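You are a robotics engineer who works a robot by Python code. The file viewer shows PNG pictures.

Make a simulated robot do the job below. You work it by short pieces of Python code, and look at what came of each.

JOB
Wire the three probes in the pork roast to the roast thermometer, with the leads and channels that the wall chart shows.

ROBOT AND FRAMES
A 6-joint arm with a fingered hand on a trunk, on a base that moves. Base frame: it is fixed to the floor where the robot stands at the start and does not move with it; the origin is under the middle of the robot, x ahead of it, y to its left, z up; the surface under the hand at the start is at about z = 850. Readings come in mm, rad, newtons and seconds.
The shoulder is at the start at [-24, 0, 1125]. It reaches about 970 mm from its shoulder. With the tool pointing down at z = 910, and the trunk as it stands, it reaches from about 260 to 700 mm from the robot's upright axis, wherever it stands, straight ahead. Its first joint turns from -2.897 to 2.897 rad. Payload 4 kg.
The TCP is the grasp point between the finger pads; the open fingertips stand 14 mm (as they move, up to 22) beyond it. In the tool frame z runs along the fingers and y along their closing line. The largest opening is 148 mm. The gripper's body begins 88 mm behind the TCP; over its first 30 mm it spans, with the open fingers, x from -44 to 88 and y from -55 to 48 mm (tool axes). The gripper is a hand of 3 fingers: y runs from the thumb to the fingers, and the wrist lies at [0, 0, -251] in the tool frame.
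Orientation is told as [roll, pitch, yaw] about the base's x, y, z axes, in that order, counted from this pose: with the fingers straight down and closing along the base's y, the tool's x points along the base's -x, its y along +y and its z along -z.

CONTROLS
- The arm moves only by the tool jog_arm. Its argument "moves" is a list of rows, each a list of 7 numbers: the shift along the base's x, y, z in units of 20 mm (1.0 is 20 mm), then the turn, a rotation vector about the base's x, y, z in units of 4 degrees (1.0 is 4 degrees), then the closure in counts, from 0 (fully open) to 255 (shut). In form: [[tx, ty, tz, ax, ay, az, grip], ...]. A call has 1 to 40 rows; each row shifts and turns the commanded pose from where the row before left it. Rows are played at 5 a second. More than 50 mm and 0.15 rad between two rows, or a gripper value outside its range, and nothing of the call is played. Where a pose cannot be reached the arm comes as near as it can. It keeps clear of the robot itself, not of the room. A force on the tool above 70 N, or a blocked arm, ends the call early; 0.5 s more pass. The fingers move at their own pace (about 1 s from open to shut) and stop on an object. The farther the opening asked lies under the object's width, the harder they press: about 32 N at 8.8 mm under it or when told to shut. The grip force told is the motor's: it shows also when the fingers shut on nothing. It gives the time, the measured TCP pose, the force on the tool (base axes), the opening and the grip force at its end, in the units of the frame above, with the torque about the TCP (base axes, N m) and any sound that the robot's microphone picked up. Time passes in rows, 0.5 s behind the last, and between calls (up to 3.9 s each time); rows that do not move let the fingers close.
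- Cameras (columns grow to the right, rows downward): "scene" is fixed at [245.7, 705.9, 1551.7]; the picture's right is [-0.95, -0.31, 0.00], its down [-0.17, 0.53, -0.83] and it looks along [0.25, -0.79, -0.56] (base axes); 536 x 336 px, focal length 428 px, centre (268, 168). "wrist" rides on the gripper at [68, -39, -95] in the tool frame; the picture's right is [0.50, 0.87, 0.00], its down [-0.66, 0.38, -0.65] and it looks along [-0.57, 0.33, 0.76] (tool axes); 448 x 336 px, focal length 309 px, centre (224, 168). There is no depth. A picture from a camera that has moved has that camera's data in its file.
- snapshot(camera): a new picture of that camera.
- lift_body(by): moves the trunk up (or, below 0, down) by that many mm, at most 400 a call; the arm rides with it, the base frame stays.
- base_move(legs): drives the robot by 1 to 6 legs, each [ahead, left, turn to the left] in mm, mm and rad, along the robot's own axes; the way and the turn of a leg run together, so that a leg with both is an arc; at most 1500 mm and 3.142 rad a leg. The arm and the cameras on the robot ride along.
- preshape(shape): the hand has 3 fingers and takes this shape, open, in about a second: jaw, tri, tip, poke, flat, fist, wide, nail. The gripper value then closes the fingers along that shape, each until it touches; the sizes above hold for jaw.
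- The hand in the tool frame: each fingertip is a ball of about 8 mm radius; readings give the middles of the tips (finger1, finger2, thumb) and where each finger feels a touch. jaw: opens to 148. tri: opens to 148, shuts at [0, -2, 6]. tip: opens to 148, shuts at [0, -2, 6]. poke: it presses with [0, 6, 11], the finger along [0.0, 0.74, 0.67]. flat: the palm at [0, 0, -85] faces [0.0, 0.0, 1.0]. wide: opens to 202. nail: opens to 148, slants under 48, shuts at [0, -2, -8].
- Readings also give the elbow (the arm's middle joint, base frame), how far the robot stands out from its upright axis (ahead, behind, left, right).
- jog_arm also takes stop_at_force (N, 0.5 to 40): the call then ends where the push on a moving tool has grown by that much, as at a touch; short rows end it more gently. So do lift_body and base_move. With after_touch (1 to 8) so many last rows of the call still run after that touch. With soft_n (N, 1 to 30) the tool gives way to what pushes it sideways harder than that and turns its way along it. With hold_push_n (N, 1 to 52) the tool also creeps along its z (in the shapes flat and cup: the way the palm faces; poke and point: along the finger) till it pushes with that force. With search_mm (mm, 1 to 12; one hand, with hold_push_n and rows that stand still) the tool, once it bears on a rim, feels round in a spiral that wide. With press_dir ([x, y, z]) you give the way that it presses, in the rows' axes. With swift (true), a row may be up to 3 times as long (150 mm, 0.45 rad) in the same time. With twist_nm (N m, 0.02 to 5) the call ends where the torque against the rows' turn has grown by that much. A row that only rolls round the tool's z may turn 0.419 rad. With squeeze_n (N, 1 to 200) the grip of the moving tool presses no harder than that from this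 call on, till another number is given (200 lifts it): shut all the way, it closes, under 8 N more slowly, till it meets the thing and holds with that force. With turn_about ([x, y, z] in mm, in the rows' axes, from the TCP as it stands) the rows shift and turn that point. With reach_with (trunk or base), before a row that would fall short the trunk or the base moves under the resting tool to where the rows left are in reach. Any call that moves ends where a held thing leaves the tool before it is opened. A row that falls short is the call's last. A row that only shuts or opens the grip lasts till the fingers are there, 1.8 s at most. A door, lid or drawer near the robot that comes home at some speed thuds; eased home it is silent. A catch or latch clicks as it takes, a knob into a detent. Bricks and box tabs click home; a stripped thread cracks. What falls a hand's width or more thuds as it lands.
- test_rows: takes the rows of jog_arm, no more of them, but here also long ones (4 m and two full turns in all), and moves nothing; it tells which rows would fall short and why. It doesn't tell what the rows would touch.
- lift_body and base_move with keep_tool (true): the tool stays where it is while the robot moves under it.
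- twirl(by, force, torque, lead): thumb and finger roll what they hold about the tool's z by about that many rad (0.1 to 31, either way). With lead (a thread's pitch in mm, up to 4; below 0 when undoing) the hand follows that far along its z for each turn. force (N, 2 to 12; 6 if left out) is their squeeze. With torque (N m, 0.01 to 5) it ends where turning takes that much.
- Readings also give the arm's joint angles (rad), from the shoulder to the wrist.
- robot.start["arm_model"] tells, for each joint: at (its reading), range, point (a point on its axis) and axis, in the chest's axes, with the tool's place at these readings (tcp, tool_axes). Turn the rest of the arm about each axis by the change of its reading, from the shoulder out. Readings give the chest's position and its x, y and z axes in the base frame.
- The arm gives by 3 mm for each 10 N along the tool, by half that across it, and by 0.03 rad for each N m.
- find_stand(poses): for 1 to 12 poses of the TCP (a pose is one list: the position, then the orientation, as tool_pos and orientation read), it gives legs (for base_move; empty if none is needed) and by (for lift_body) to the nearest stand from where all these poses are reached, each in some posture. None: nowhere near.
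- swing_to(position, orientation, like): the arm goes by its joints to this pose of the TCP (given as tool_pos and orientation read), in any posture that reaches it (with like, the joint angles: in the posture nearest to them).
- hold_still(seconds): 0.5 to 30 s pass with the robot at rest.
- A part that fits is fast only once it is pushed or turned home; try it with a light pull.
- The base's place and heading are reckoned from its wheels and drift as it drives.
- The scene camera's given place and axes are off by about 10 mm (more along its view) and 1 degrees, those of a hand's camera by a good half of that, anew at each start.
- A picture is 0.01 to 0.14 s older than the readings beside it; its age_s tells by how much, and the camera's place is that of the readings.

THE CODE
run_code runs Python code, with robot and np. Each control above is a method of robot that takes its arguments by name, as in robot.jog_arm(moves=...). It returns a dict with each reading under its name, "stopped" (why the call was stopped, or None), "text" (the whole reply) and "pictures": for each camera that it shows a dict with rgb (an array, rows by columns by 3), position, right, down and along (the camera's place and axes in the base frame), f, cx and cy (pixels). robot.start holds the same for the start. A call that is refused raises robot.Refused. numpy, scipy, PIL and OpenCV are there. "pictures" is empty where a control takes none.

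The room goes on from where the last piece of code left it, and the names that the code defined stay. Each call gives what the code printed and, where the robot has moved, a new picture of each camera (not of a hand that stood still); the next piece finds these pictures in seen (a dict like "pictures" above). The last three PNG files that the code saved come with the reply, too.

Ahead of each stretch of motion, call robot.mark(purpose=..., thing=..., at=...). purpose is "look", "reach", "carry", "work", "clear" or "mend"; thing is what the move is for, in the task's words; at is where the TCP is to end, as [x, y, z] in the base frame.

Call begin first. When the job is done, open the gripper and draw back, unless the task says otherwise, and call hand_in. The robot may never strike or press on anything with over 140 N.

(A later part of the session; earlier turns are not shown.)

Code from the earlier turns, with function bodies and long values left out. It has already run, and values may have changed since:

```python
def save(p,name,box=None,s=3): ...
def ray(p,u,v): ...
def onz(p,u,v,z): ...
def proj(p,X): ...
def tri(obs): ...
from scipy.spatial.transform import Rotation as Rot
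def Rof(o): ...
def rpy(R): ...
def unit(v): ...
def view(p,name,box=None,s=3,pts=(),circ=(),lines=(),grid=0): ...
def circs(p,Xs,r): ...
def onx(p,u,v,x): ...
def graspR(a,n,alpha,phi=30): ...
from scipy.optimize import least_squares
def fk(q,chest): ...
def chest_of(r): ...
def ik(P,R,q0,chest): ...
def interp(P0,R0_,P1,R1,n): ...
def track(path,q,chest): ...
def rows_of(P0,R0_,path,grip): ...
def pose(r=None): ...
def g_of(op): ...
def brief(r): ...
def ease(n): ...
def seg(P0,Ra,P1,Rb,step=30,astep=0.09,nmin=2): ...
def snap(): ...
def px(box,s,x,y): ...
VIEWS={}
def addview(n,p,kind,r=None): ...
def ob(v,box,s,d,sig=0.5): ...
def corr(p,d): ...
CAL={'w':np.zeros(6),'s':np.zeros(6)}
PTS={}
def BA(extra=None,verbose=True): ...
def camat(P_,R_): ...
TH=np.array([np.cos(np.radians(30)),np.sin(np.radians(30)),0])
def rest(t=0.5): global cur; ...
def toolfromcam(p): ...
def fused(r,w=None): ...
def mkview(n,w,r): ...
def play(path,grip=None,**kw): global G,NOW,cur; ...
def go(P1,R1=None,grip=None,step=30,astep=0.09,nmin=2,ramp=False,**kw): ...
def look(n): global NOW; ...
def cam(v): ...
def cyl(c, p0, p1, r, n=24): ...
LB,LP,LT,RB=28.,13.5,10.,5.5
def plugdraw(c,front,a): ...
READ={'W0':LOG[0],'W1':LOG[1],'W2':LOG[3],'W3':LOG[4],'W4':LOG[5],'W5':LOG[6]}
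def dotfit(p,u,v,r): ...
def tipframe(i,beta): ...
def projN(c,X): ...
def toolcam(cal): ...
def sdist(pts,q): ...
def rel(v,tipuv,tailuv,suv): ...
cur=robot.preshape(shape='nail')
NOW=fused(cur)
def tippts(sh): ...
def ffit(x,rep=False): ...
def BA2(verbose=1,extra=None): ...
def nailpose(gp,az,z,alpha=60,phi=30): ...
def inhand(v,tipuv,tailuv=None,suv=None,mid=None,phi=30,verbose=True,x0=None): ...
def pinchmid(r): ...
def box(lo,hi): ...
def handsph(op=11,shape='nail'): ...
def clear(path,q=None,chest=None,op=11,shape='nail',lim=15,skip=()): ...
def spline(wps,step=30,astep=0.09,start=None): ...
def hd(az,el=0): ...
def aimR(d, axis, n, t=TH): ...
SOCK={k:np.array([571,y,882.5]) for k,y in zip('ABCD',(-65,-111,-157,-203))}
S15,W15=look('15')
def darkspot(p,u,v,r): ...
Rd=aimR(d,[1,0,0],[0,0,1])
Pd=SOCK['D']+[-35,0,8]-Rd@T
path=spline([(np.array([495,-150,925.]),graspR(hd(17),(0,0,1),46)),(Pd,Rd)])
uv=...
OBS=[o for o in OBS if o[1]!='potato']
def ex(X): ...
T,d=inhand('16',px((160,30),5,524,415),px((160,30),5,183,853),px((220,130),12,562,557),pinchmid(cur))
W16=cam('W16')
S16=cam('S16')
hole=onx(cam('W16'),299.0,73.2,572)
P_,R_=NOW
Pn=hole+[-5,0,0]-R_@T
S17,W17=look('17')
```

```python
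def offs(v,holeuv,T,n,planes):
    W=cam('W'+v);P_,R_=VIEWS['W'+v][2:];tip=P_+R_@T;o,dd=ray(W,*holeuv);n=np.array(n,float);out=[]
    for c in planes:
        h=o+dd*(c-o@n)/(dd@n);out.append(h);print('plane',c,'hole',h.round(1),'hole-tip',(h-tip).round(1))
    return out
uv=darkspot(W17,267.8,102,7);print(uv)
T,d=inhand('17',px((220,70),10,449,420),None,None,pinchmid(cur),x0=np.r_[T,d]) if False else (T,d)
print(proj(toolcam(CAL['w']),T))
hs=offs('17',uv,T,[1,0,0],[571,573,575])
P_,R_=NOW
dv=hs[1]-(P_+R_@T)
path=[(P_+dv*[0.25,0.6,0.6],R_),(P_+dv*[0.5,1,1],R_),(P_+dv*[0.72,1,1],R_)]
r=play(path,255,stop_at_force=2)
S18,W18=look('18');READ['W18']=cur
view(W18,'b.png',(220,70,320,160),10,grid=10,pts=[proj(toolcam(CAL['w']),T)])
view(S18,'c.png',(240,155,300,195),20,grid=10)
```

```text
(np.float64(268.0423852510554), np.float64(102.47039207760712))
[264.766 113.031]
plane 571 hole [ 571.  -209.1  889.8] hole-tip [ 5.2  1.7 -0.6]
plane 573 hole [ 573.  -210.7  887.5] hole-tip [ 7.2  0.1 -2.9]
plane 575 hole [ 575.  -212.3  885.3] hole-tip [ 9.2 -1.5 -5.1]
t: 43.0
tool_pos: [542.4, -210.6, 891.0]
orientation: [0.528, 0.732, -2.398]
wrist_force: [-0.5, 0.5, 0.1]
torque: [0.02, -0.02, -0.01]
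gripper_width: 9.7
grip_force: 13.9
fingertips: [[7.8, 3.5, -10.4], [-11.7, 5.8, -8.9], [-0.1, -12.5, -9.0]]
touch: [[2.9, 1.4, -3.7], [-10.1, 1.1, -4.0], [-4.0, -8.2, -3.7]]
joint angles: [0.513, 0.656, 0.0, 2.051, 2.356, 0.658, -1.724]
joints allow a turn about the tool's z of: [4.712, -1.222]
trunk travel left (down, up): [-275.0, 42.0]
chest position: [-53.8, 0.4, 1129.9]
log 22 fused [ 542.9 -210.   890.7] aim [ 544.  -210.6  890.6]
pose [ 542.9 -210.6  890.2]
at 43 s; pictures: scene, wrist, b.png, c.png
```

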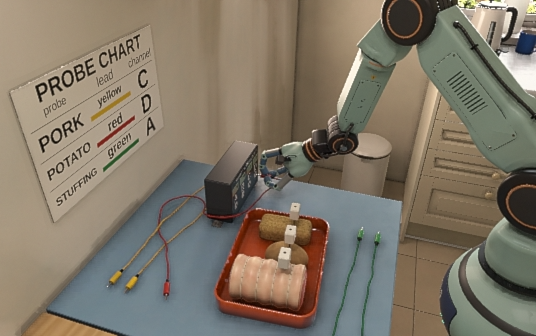

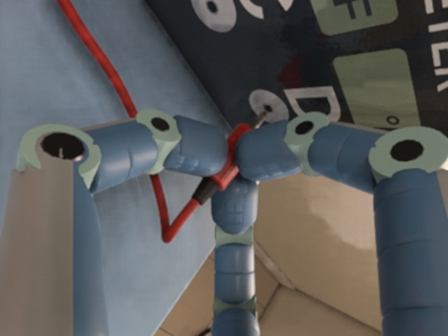

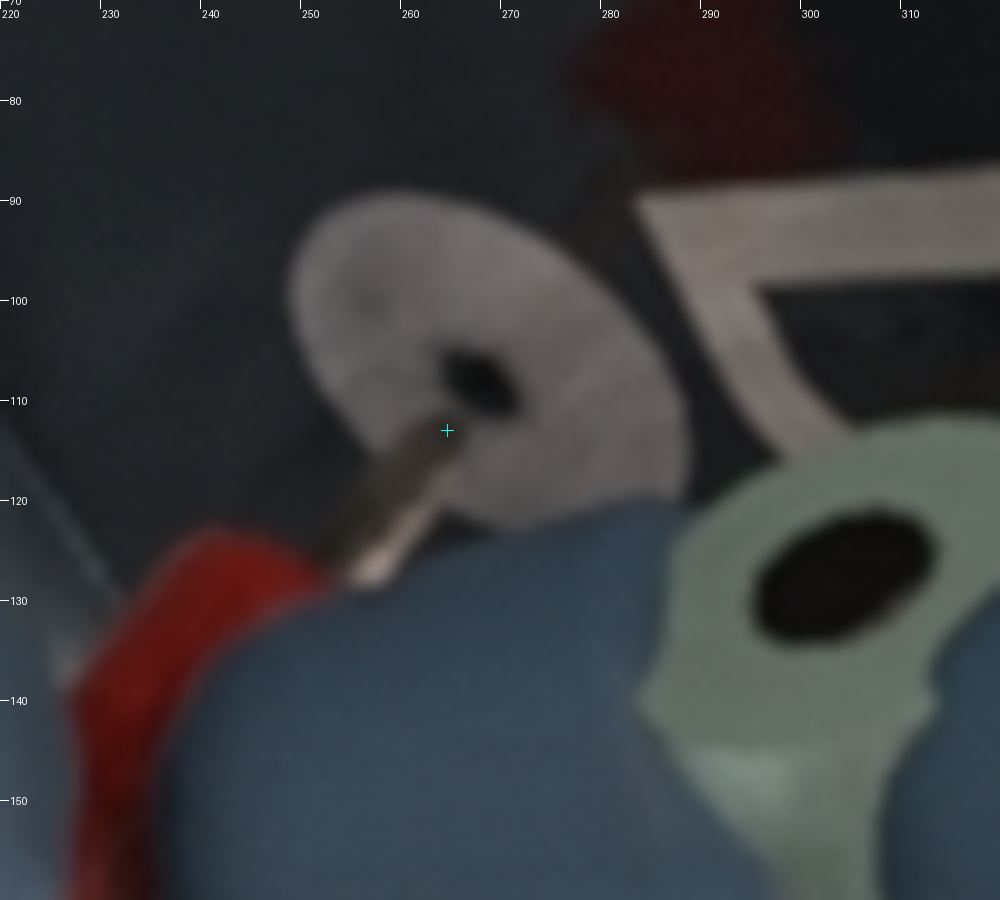

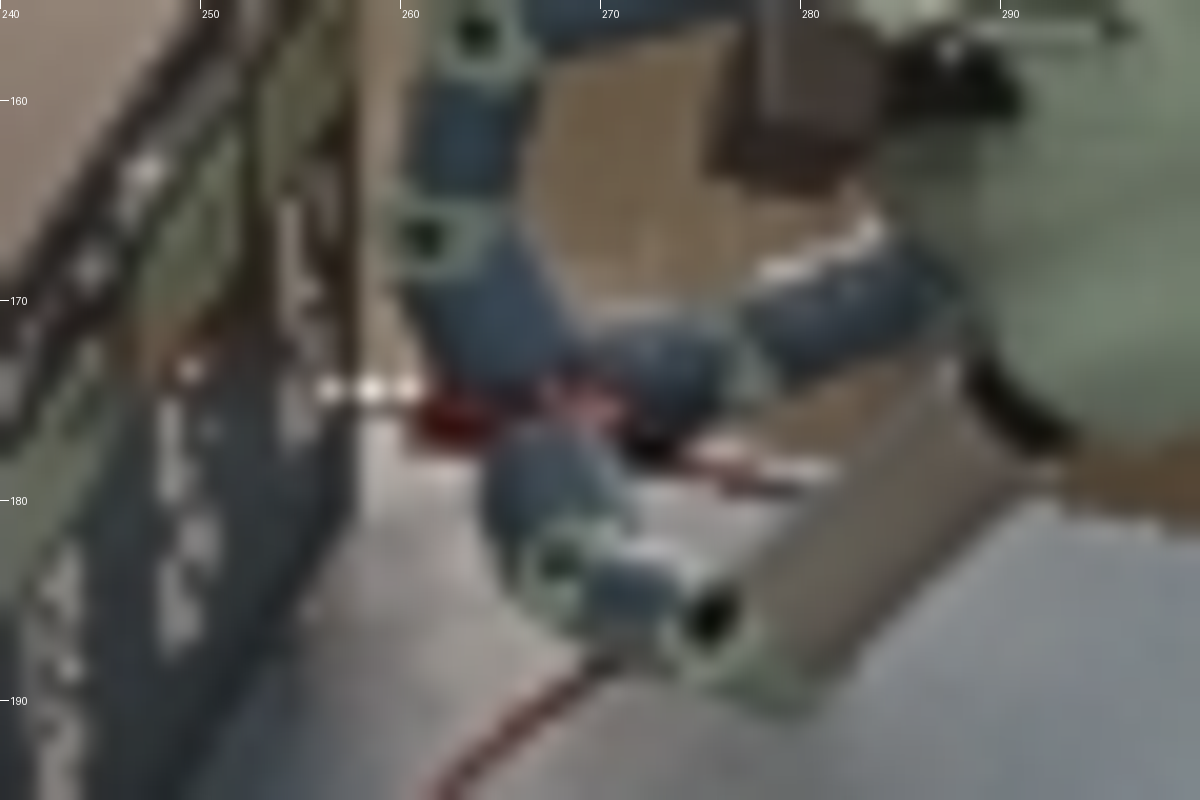

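```python
robot.mark(purpose='work',thing='red lead, first plug, into channel D',at=[559,-210.6,890.2])
uv=darkspot(W18,268,108,5);print(uv)
hs=offs('18',uv,T,[1,0,0],[571,573,575])
P_,R_=NOW
path=[(P_+[x,0,0],R_) for x in np.arange(1.5,15.1,1.5)]
r=play(path,255,stop_at_force=3)
S19,W19=look('19');READ['W19']=cur
view(W19,'b.png',(220,70,320,160),10,grid=10,pts=[proj(toolcam(CAL['w']),T)])
view(S19,'c.png',(240,155,300,195),20,grid=10)
```

```text
(np.float64(268.08283179528325), np.float64(108.52868797646114))
plane 571 hole [ 571.  -209.   889.2] hole-tip [1.2 1.6 2.1]
plane 573 hole [ 573.  -210.7  886.9] hole-tip [ 3.2 -0.1 -0.2]
plane 575 hole [ 575.  -212.4  884.6] hole-tip [ 5.2 -1.8 -2.5]
t: 44.4
tool_pos: [546.6, -209.0, 889.8]
orientation: [0.528, 0.732, -2.398]
wrist_force: [-0.3, -0.4, 1.0]
torque: [-0.01, -0.03, 0.03]
gripper_width: 9.7
grip_force: 18.1
fingertips: [[7.8, 3.5, -10.4], [-12.2, 7.0, -8.9], [-0.1, -12.5, -9.0]]
touch: [[3.2, 1.7, -2.9], [-10.6, 0.8, -3.6], [-4.1, -7.7, -4.4]]
joint angles: [0.508, 0.66, 0.0, 2.042, 2.358, 0.654, -1.723]
joints allow a turn about the tool's z of: [4.712, -1.222]
trunk travel left (down, up): [-275.0, 42.0]
chest position: [-53.9, 0.4, 1129.9]
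stopped in row 4: the force on the tool changed by as much as was asked; the commanded pose now lies on the row's line, as far along as the tool got
log 23 fused [ 546.7 -208.9  890. ] aim [ 557.9 -210.6  890.2]
pose [ 546.5 -209.9  889.7]
at 44 s; pictures: scene, wrist, b.png, c.png
```

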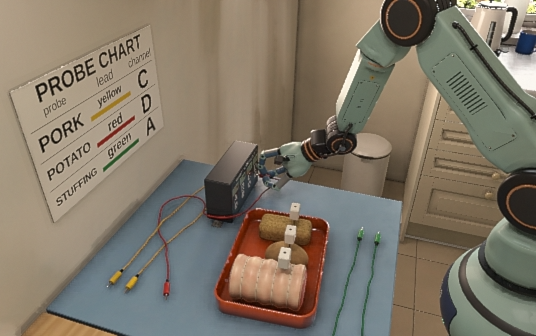

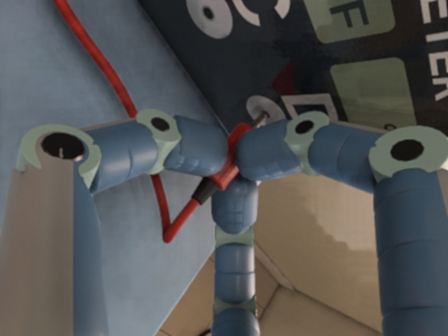

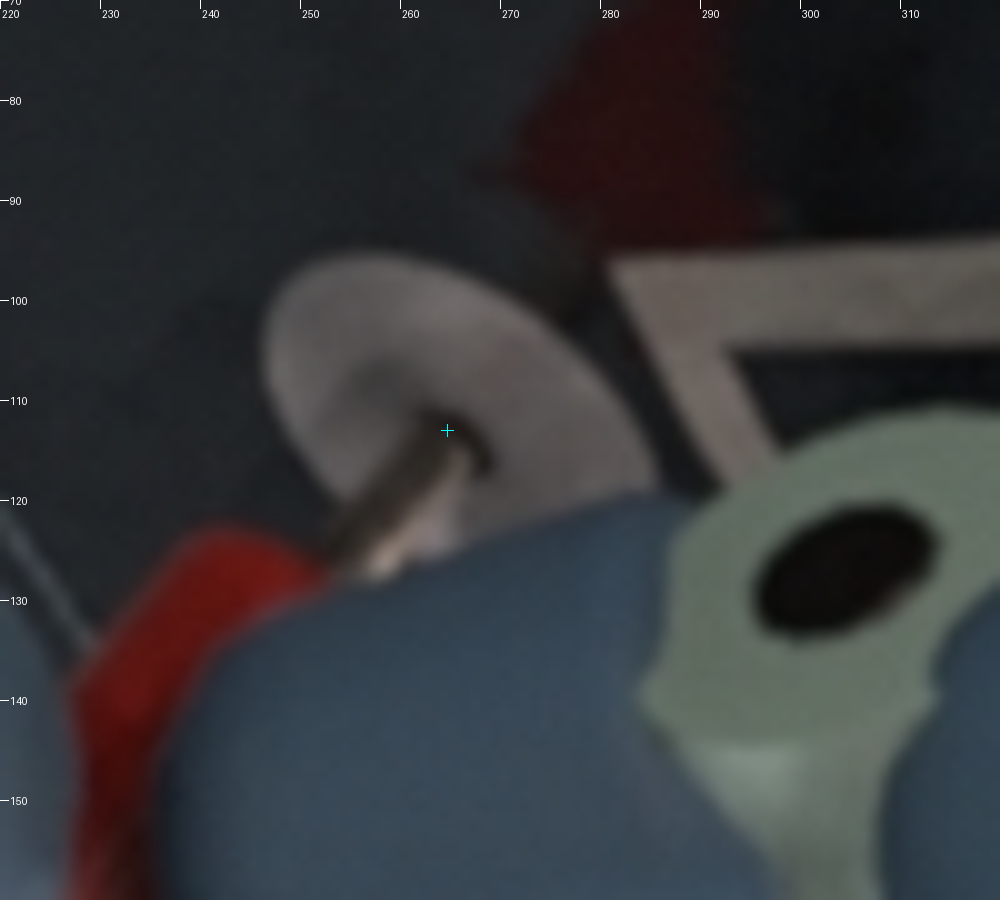

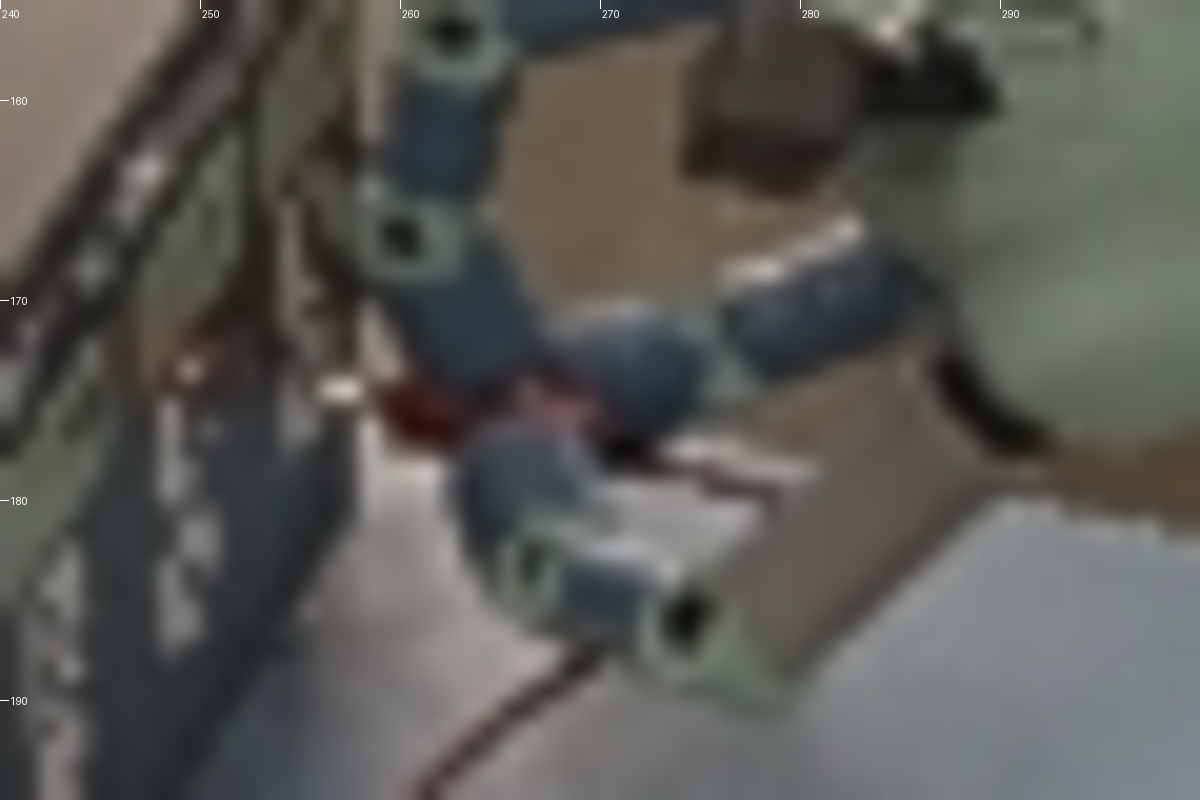

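```python
P_,R_=NOW
path=[(P_+[x,0,0],R_) for x in np.arange(1.0,14.1,1.0)]
r=play(path,255,stop_at_force=9)
S20,W20=look('20');READ['W20']=cur
view(W20,'b.png',(180,70,320,210),7,grid=10,pts=[proj(toolcam(CAL['w']),T)])
view(S20,'c.png',(240,155,300,195),20,grid=10)
```

```text
t: 47.4
tool_pos: [555.4, -208.6, 892.7]
orientation: [0.533, 0.738, -2.394]
wrist_force: [-2.6, -0.5, 1.1]
torque: [0.0, -0.07, -0.01]
gripper_width: 9.4
grip_force: 20.1
fingertips: [[7.8, 4.3, -9.7], [-11.3, 5.3, -8.8], [0.5, -13.0, -8.3]]
touch: [[3.1, 1.1, -2.8], [-10.3, 0.0, -4.1], [-4.2, -8.7, -4.6]]
joint angles: [0.499, 0.665, 0.0, 2.021, 2.36, 0.642, -1.71]
joints allow a turn about the tool's z of: [4.712, -1.222]
trunk travel left (down, up): [-275.0, 42.0]
chest position: [-54.2, 0.3, 1129.9]
stopped in row 12: the force on the tool changed by as much as was asked; the commanded pose now lies on the row's line, as far along as the tool got
log 24 fused [ 555.  -208.7  892.1] aim [ 560.5 -209.9  889.7]
pose [ 554.2 -209.5  891.7]
at 47 s; pictures: scene, wrist, b.png, c.png
```

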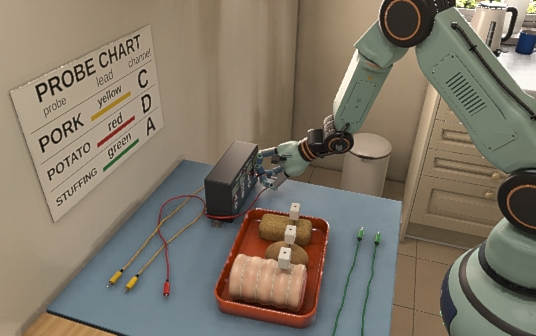

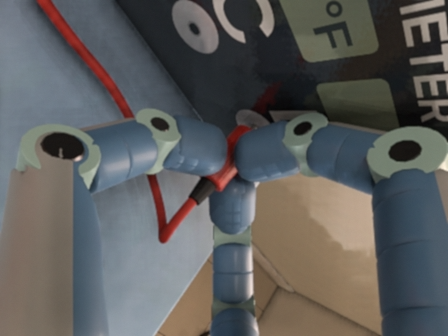

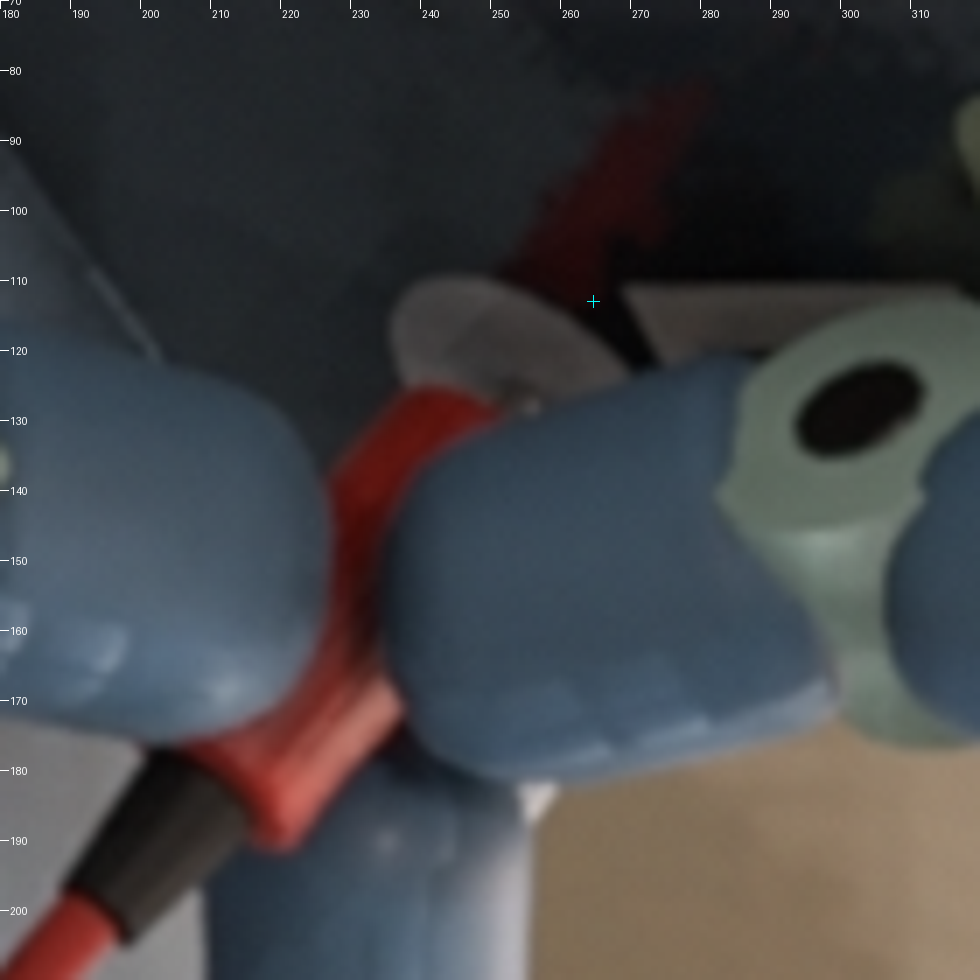

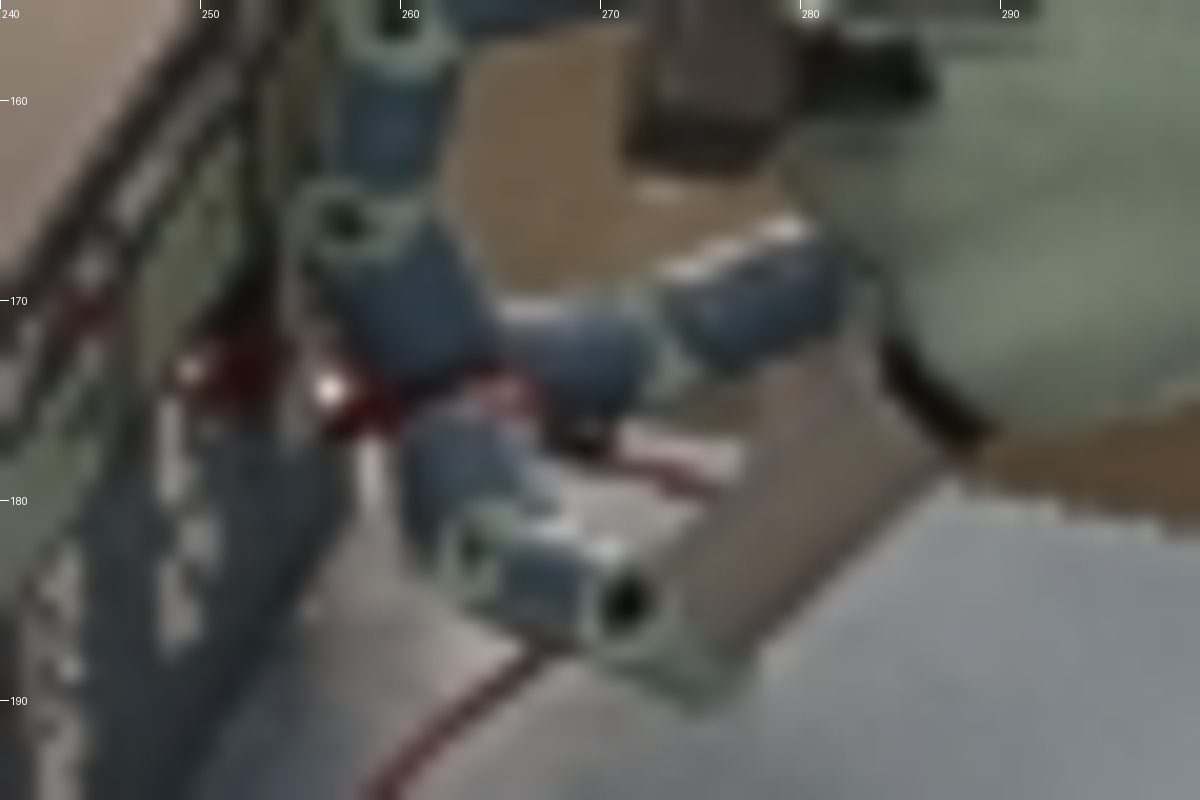

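```python
P_,R_=NOW
piv=P_+R_@(T-d*33)
def about(P_,R_,piv,rv):
    Q=Rot.from_rotvec(rv).as_matrix();return piv+Q@(P_-piv),Q@R_
path=[]
for k in range(1,13):
    Pk,Rk=about(P_,R_,piv,[0,-np.radians(4)*min(k/4,1),0]);path.append((Pk+[k*1.0,0,-min(k/4,1)*2.0],Rk))
r=play(path,255,stop_at_force=17)
S21,W21=look('21');READ['W21']=cur
view(W21,'b.png',(180,70,320,210),7,grid=10,pts=[proj(toolcam(CAL['w']),T)])
view(S21,'c.png',(240,155,300,195),20,grid=10)
```

```text
t: 50.3
tool_pos: [561.4, -210.1, 889.8]
orientation: [0.593, 0.784, -2.354]
wrist_force: [-14.2, 0.2, 4.4]
torque: [-0.01, 0.04, 0.01]
gripper_width: 10.1
grip_force: 19.9
fingertips: [[1.9, 1.0, -17.2], [-11.5, 7.3, -7.9], [0.5, -13.0, -8.3]]
touch: [[-2.4, -2.8, -10.6], [-9.4, 1.2, -3.2], [-3.8, -8.9, -3.9]]
joint angles: [0.499, 0.698, 0.0, 2.016, 2.414, 0.721, -1.765]
joints allow a turn about the tool's z of: [4.712, -1.222]
trunk travel left (down, up): [-275.0, 42.0]
chest position: [-54.8, 0.3, 1130.0]
log 25 fused [ 561.9 -209.3  890.3] aim [ 566.  -209.5  890.1]
pose [ 561.5 -209.4  890.5]
at 50 s; pictures: scene, wrist, b.png, c.png
```

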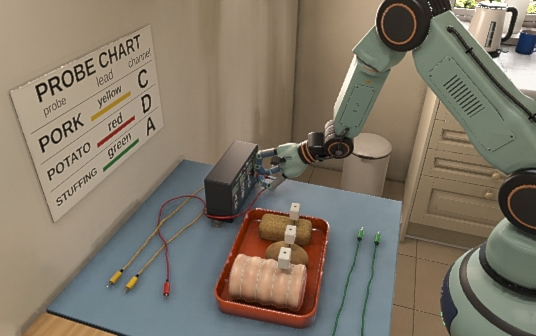

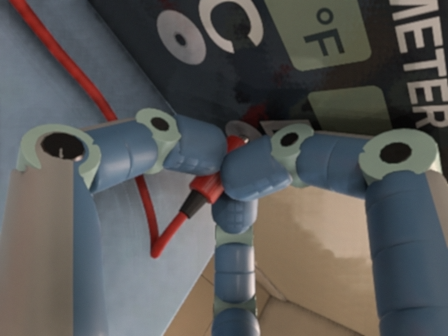

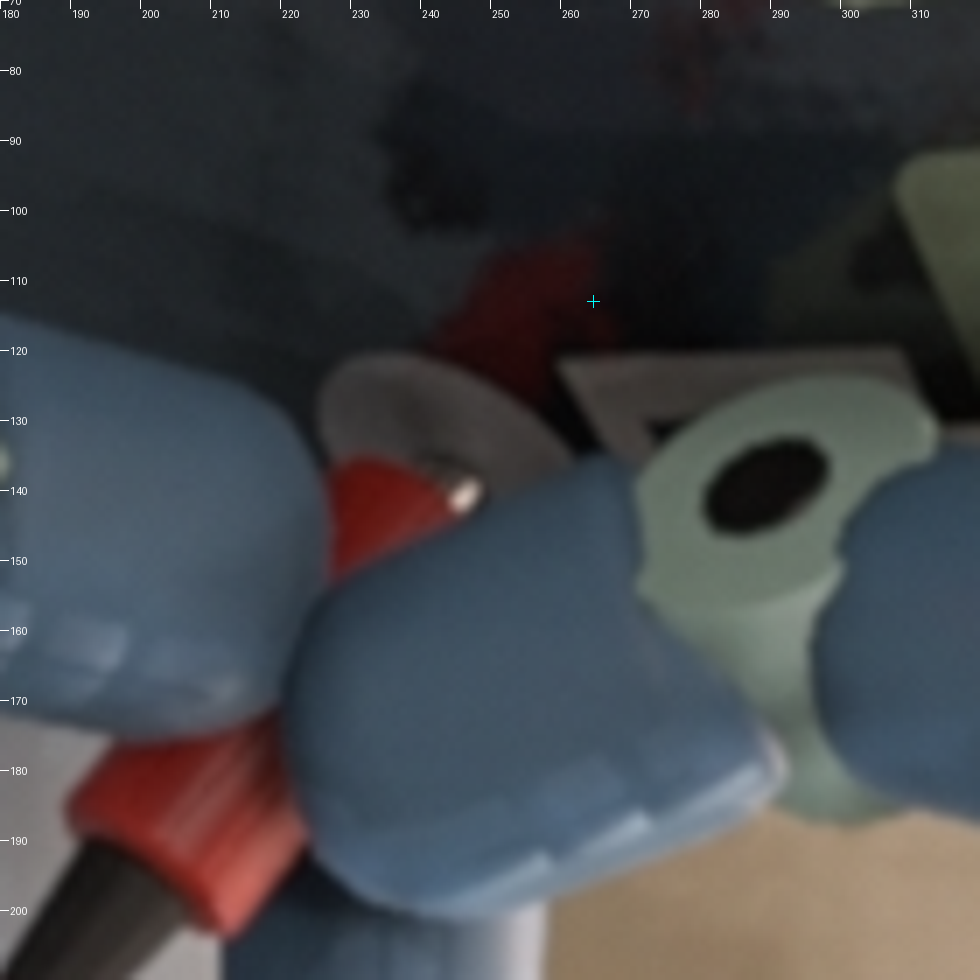

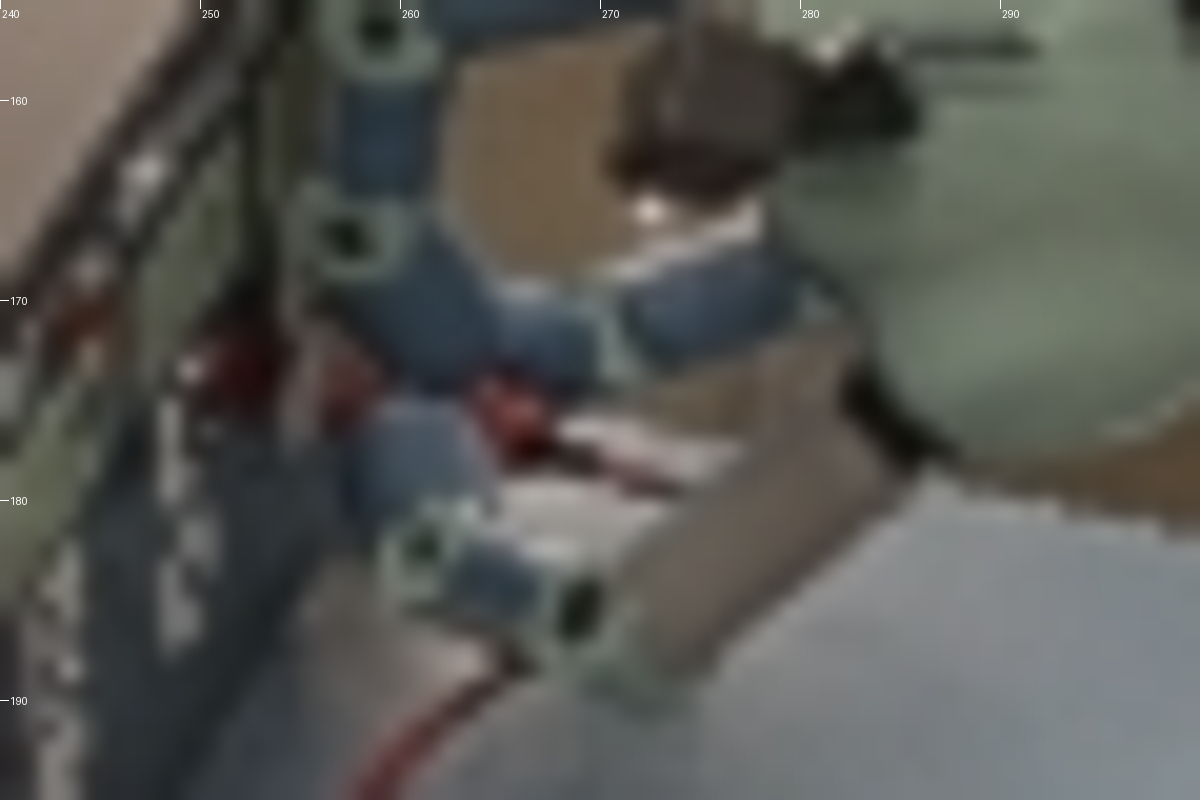

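```python
print(cur['text'])
W=cam('W21')
view(W,'a.png',(165,110,275,230),9,grid=10)
uvC=darkspot(W,181.5,40.5,7);print(uvC)
for v,g in [('W17',(215,2)),('W18',(214,6)),('W19',(208,13)),('W20',(193,30)),('W21',(181.5,40.5))]:
    if g[1]>5: 
        u=darkspot(cam(v),*g,7);print(v,u,onx(cam(v),*u,573),onx(cam(v),*u,575))
```

```text
t: 50.3
tool_pos: [561.4, -210.1, 889.8]
orientation: [0.593, 0.784, -2.354]
wrist_force: [-14.2, 0.2, 4.4]
torque: [-0.01, 0.04, 0.01]
gripper_width: 10.1
grip_force: 19.9
shape: nail
fingertips: [[1.9, 1.0, -17.2], [-11.5, 7.3, -7.9], [0.5, -13.0, -8.3]]
touch: [[-2.4, -2.8, -10.6], [-9.4, 1.2, -3.2], [-3.8, -8.9, -3.9]]
joint angles: [0.499, 0.698, 0.0, 2.016, 2.414, 0.721, -1.765]
elbow: [245.7, -128.7, 1350.7]
joints allow a turn about the tool's z of: [4.712, -1.222]
trunk travel left (down, up): [-275.0, 42.0]
robot x, y, heading: [0.7, -4.6, 0.004]
stands out: [574.0, 279.0, 352.0, 273.0]
chest position: [-54.8, 0.3, 1130.0]
chest axes: [[0.9914, -0.0001, -0.1307], [0.0, 1.0, -0.0001], [0.1307, 0.0001, 0.9914]]
(np.float64(180.4324823647968), np.float64(39.735807860262014))
W18 (np.float64(212.1555498239397), np.float64(6.95149931594411)) [ 573.    -162.308  886.41 ] [ 575.    -162.821  884.107]
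W19 (np.float64(208.2301815934034), np.float64(13.245751740707481)) [ 573.    -162.164  886.533] [ 575.    -162.713  884.145]
W20 (np.float64(194.3013173102363), np.float64(28.956310138832805)) [ 573.    -162.83   887.098] [ 575.    -163.465  884.429]
W21 (np.float64(180.4324823647968), np.float64(39.735807860262014)) [ 573.    -162.229  886.591] [ 575.    -162.86   883.981]
at 50 s; pictures: a.png
```

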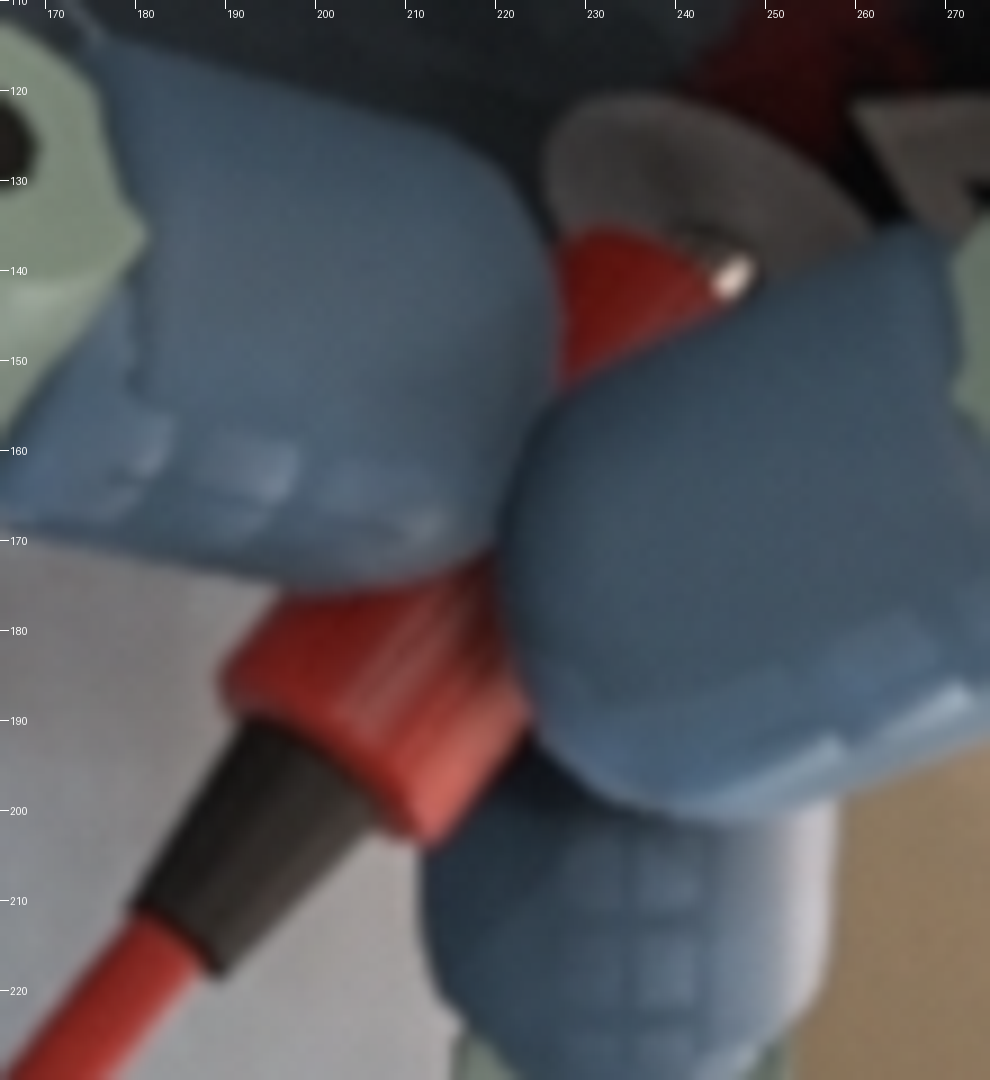

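```python
def ring(c0,a,r,n=48):
    u=unit(np.cross(a,[0.1,0.2,1]));v=np.cross(a,u);th=np.linspace(0,2*np.pi,n,endpoint=False)
    return c0+r*(np.outer(np.cos(th),u)+np.outer(np.sin(th),v))
def bodyhull(c,front,a): return projN(c,np.r_[ring(front,a,RB),ring(front-a*LB,a,RB)])
def boothull(c,front,a): return projN(c,np.r_[ring(front-a*LB,a,3.8),ring(front-a*(LB+LT),a,2.4)])
# disc radius from W17/W18
Ed=np.array([px((220,70),10,*q) for q in [(292,240),(310,175),(360,138),(420,131),(500,155),(590,215),(660,305),(686,385),(665,450),(590,488),(520,482),(380,410),(320,335)]])
W=cam('W17');h=onx(W,268.04,102.47,573.2)
sol=least_squares(lambda x:sdist(projN(W,ring(h+[0,x[1],x[2]],np.array([1.,0,0]),x[0])),Ed),[9,0,0]);print('disc',sol.x,sol.fun.round(1));RD=sol.x[0];DOFF=sol.x[1:]
W=cam('W21')
Ed=np.array([px((165,110),9,*q) for q in [(545,170),(560,118),(610,93),(670,95),(740,120),(810,165),(860,213)]])
sol=least_squares(lambda x:sdist(projN(W,ring(np.array([573.2,x[0]+DOFF[0],x[1]+DOFF[1]]),np.array([1.,0,0]),RD)),Ed),[-210,887]);h=np.array([573.2,*sol.x]);print('hole',h,sol.fun.round(1))
Eb=np.array([px((165,110),9,*q) for q in [(570,243),(600,228),(640,232),(680,247),(710,268),(219,680),(250,628),(425,845),(470,803),(520,740)]])
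Et=np.array([px((165,110),9,*q) for q in [(133,905),(222,978),(190,800),(310,890)]])
def f(x):
    a=unit([1,x[1],x[2]]);fr=h+[0,x[3],x[4]]-a*x[0]
    return np.r_[sdist(bodyhull(W,fr,a),Eb),sdist(boothull(W,fr,a),Et),x[3:]/0.3]
sol=least_squares(f,[3,0,0,0,0]);x=sol.x;print('gap',x,sol.fun.round(1))
a=unit([1,x[1],x[2]]);fr=h+[0,x[3],x[4]]-a*x[0]
view(W,'a.png',(165,110,275,230),9,grid=10,lines=plugdraw(W,fr,a),pts=[proj(W,h)])
```

```text
disc [10.578  0.326  0.221] [-0.2 -0.4 -0.1  0.2  0.2  0.1 -0.   0.2 -0.2 -0.2 -0.1  0.6  0.3]
hole [ 573.2   -210.838  887.204] [-0.3 -0.1  0.1  0.2  0.1 -0.2 -0.4]
gap [ 5.188 -0.082 -0.031  0.409  0.01 ] [ 1.4  1.1  0.7  0.6  0.4  0.6  1.3  0.7  1.5  1.7  0.7  0.8  0.7 -0.3
  1.4  0. ]
at 50 s; pictures: a.png
```

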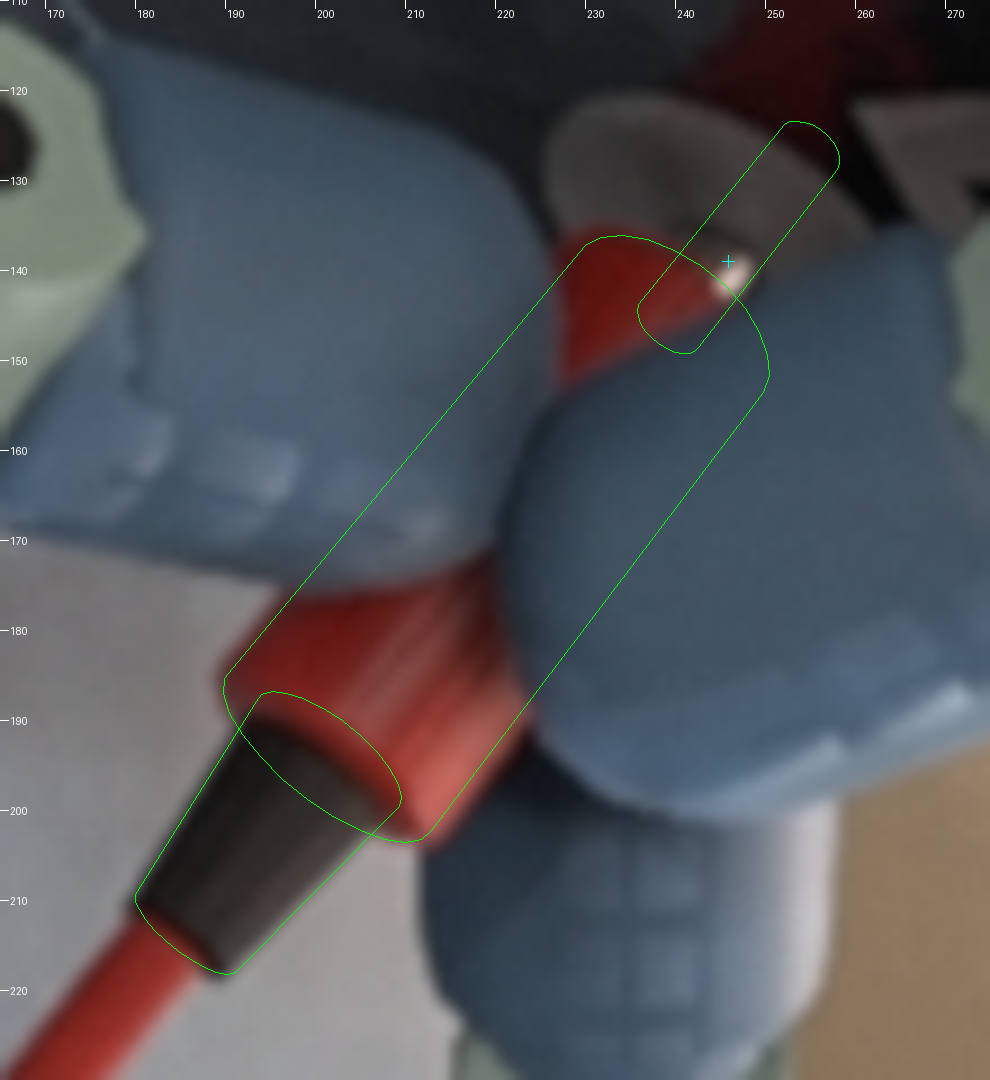

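```python
P_,R_=NOW
path=[(P_+[-1,0,0.8],R_),(P_+[-1.5,0,1.2],R_)]+[(P_+[-1.5,0,1.2],R_)]*3+[(P_+[x,0,1.2-0.15*max(x,0)],R_) for x in np.arange(-0.5,5.6,1.0)]
r=play(path,255,squeeze_n=200)
S22,W22=look('22');READ['W22']=cur
view(W22,'b.png',(165,100,295,240),7,grid=10)
view(S22,'c.png',(240,155,300,195),20,grid=10)
```

```text
t: 53.2
tool_pos: [564.7, -209.1, 889.8]
orientation: [0.576, 0.772, -2.366]
wrist_force: [-14.5, 0.1, 3.4]
torque: [0.03, 0.4, -0.01]
gripper_width: 7.8
grip_force: 32.0
fingertips: [[-0.6, -1.5, -22.0], [-11.5, 7.3, -7.9], [0.5, -13.0, -8.3]]
touch: [[-8.7, -5.2, -16.6], [-11.0, 1.3, -3.0], [-4.4, -7.4, -3.2]]
joint angles: [0.496, 0.696, 0.0, 2.0, 2.402, 0.698, -1.745]
joints allow a turn about the tool's z of: [4.712, -1.222]
trunk travel left (down, up): [-275.0, 42.0]
chest position: [-54.9, 0.4, 1130.0]
log 26 fused [ 565.5 -209.5  891. ] aim [ 567.  -209.4  890.9]
pose [ 564.9 -210.   890.7]
at 53 s; pictures: scene, wrist, b.png, c.png
```

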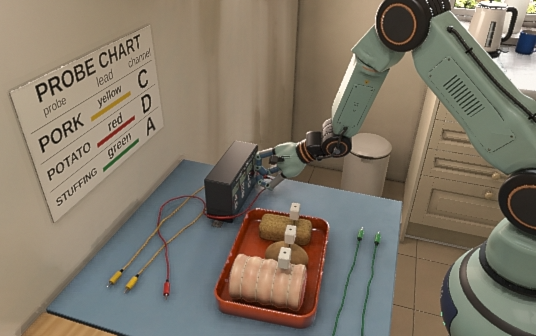

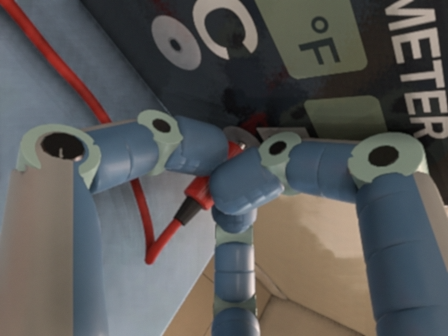

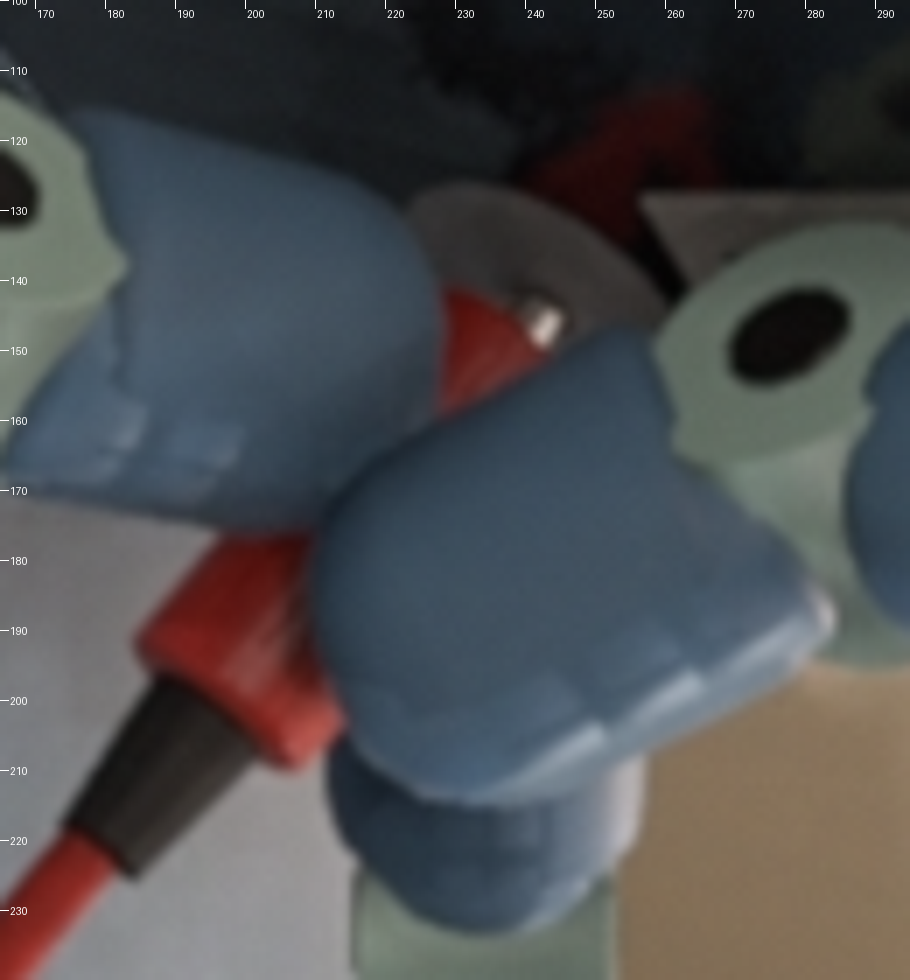

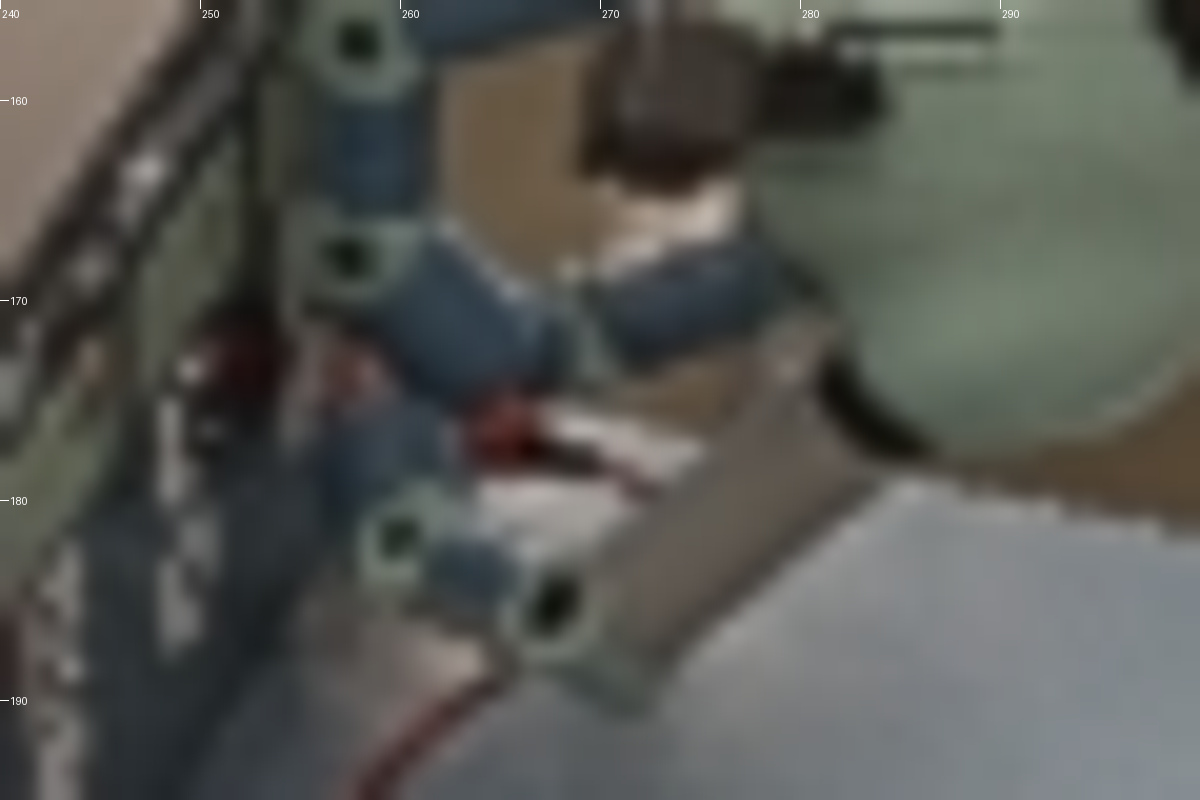

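```python
robot.mark(purpose='mend',thing='red lead, first plug, press home in channel D',at=[540,-210.5,886])
SOCK['D']=np.array([573.2,-210.7,886.9])
P_,R_=NOW
Rb=graspR([1,0,0],(0,0,1),18)
Pb=SOCK['D']+[-5.2-28-6,0,0]-Rb@np.array([0,0,-2.5]);print(Pb)
piv=P_+R_@(-7.5*TH+[0,0,-3.])
P1,R1=about(P_+[-3,0,-0.5],R_,piv,[0,-np.radians(3),0])
P2,R2=about(P_+[-11,0,-0.5],R_,piv+[-11,0,0],[0,-np.radians(13),0])
path=[(P_+[-2.5,0,-0.5],R_),(P_+[-3,0,-0.5],R_),(P1,R1)]+spline([(P2,R2),(Pb,Rb)],step=6,astep=0.07,start=(P1,R1))
Q=clear(path,op=22,lim=30)
r=play(path,g_of(22),squeeze_n=10)
S23,W23=look('23');READ['W23']=cur
view(W23,'b.png',(150,60,320,240),6,grid=10)
view(S23,'c.png',(240,155,300,195),20,grid=10)
```

```text
[ 536.378 -210.7    886.127]
clearance {'thermo': (-11.0, 'f0k1', 0), 'table': (11.4, 'f1k1', 9)}
ik err 0.0 max dq [0.01 0.03 0.   0.02 0.04 0.1  0.05] q end [ 0.55  0.86  0.    2.12  2.57  1.25 -2.  ] min|q6| 0.7 q5 2.4 2.57
t: 55.7
tool_pos: [541.8, -210.3, 885.9]
orientation: [1.004, 0.97, -2.054]
wrist_force: [-0.1, -0.7, 0.0]
torque: [0.0, 0.0, 0.03]
gripper_width: 23.7
grip_force: 0.0
fingertips: [[16.5, 9.8, -7.8], [-17.5, 10.4, -8.1], [0.4, -19.5, -8.4]]
joint angles: [0.546, 0.862, 0.0, 2.107, 2.573, 1.248, -2.0]
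joints allow a turn about the tool's z of: [4.887, -0.873]
trunk travel left (down, up): [-275.0, 42.0]
chest position: [-53.0, -0.3, 1128.9]
log 27 fused [ 542.7 -210.7  885.3] aim [ 536.4 -210.7  886.1]
pose [ 542.3 -210.6  884.7]
at 56 s; pictures: scene, wrist, b.png, c.png
```

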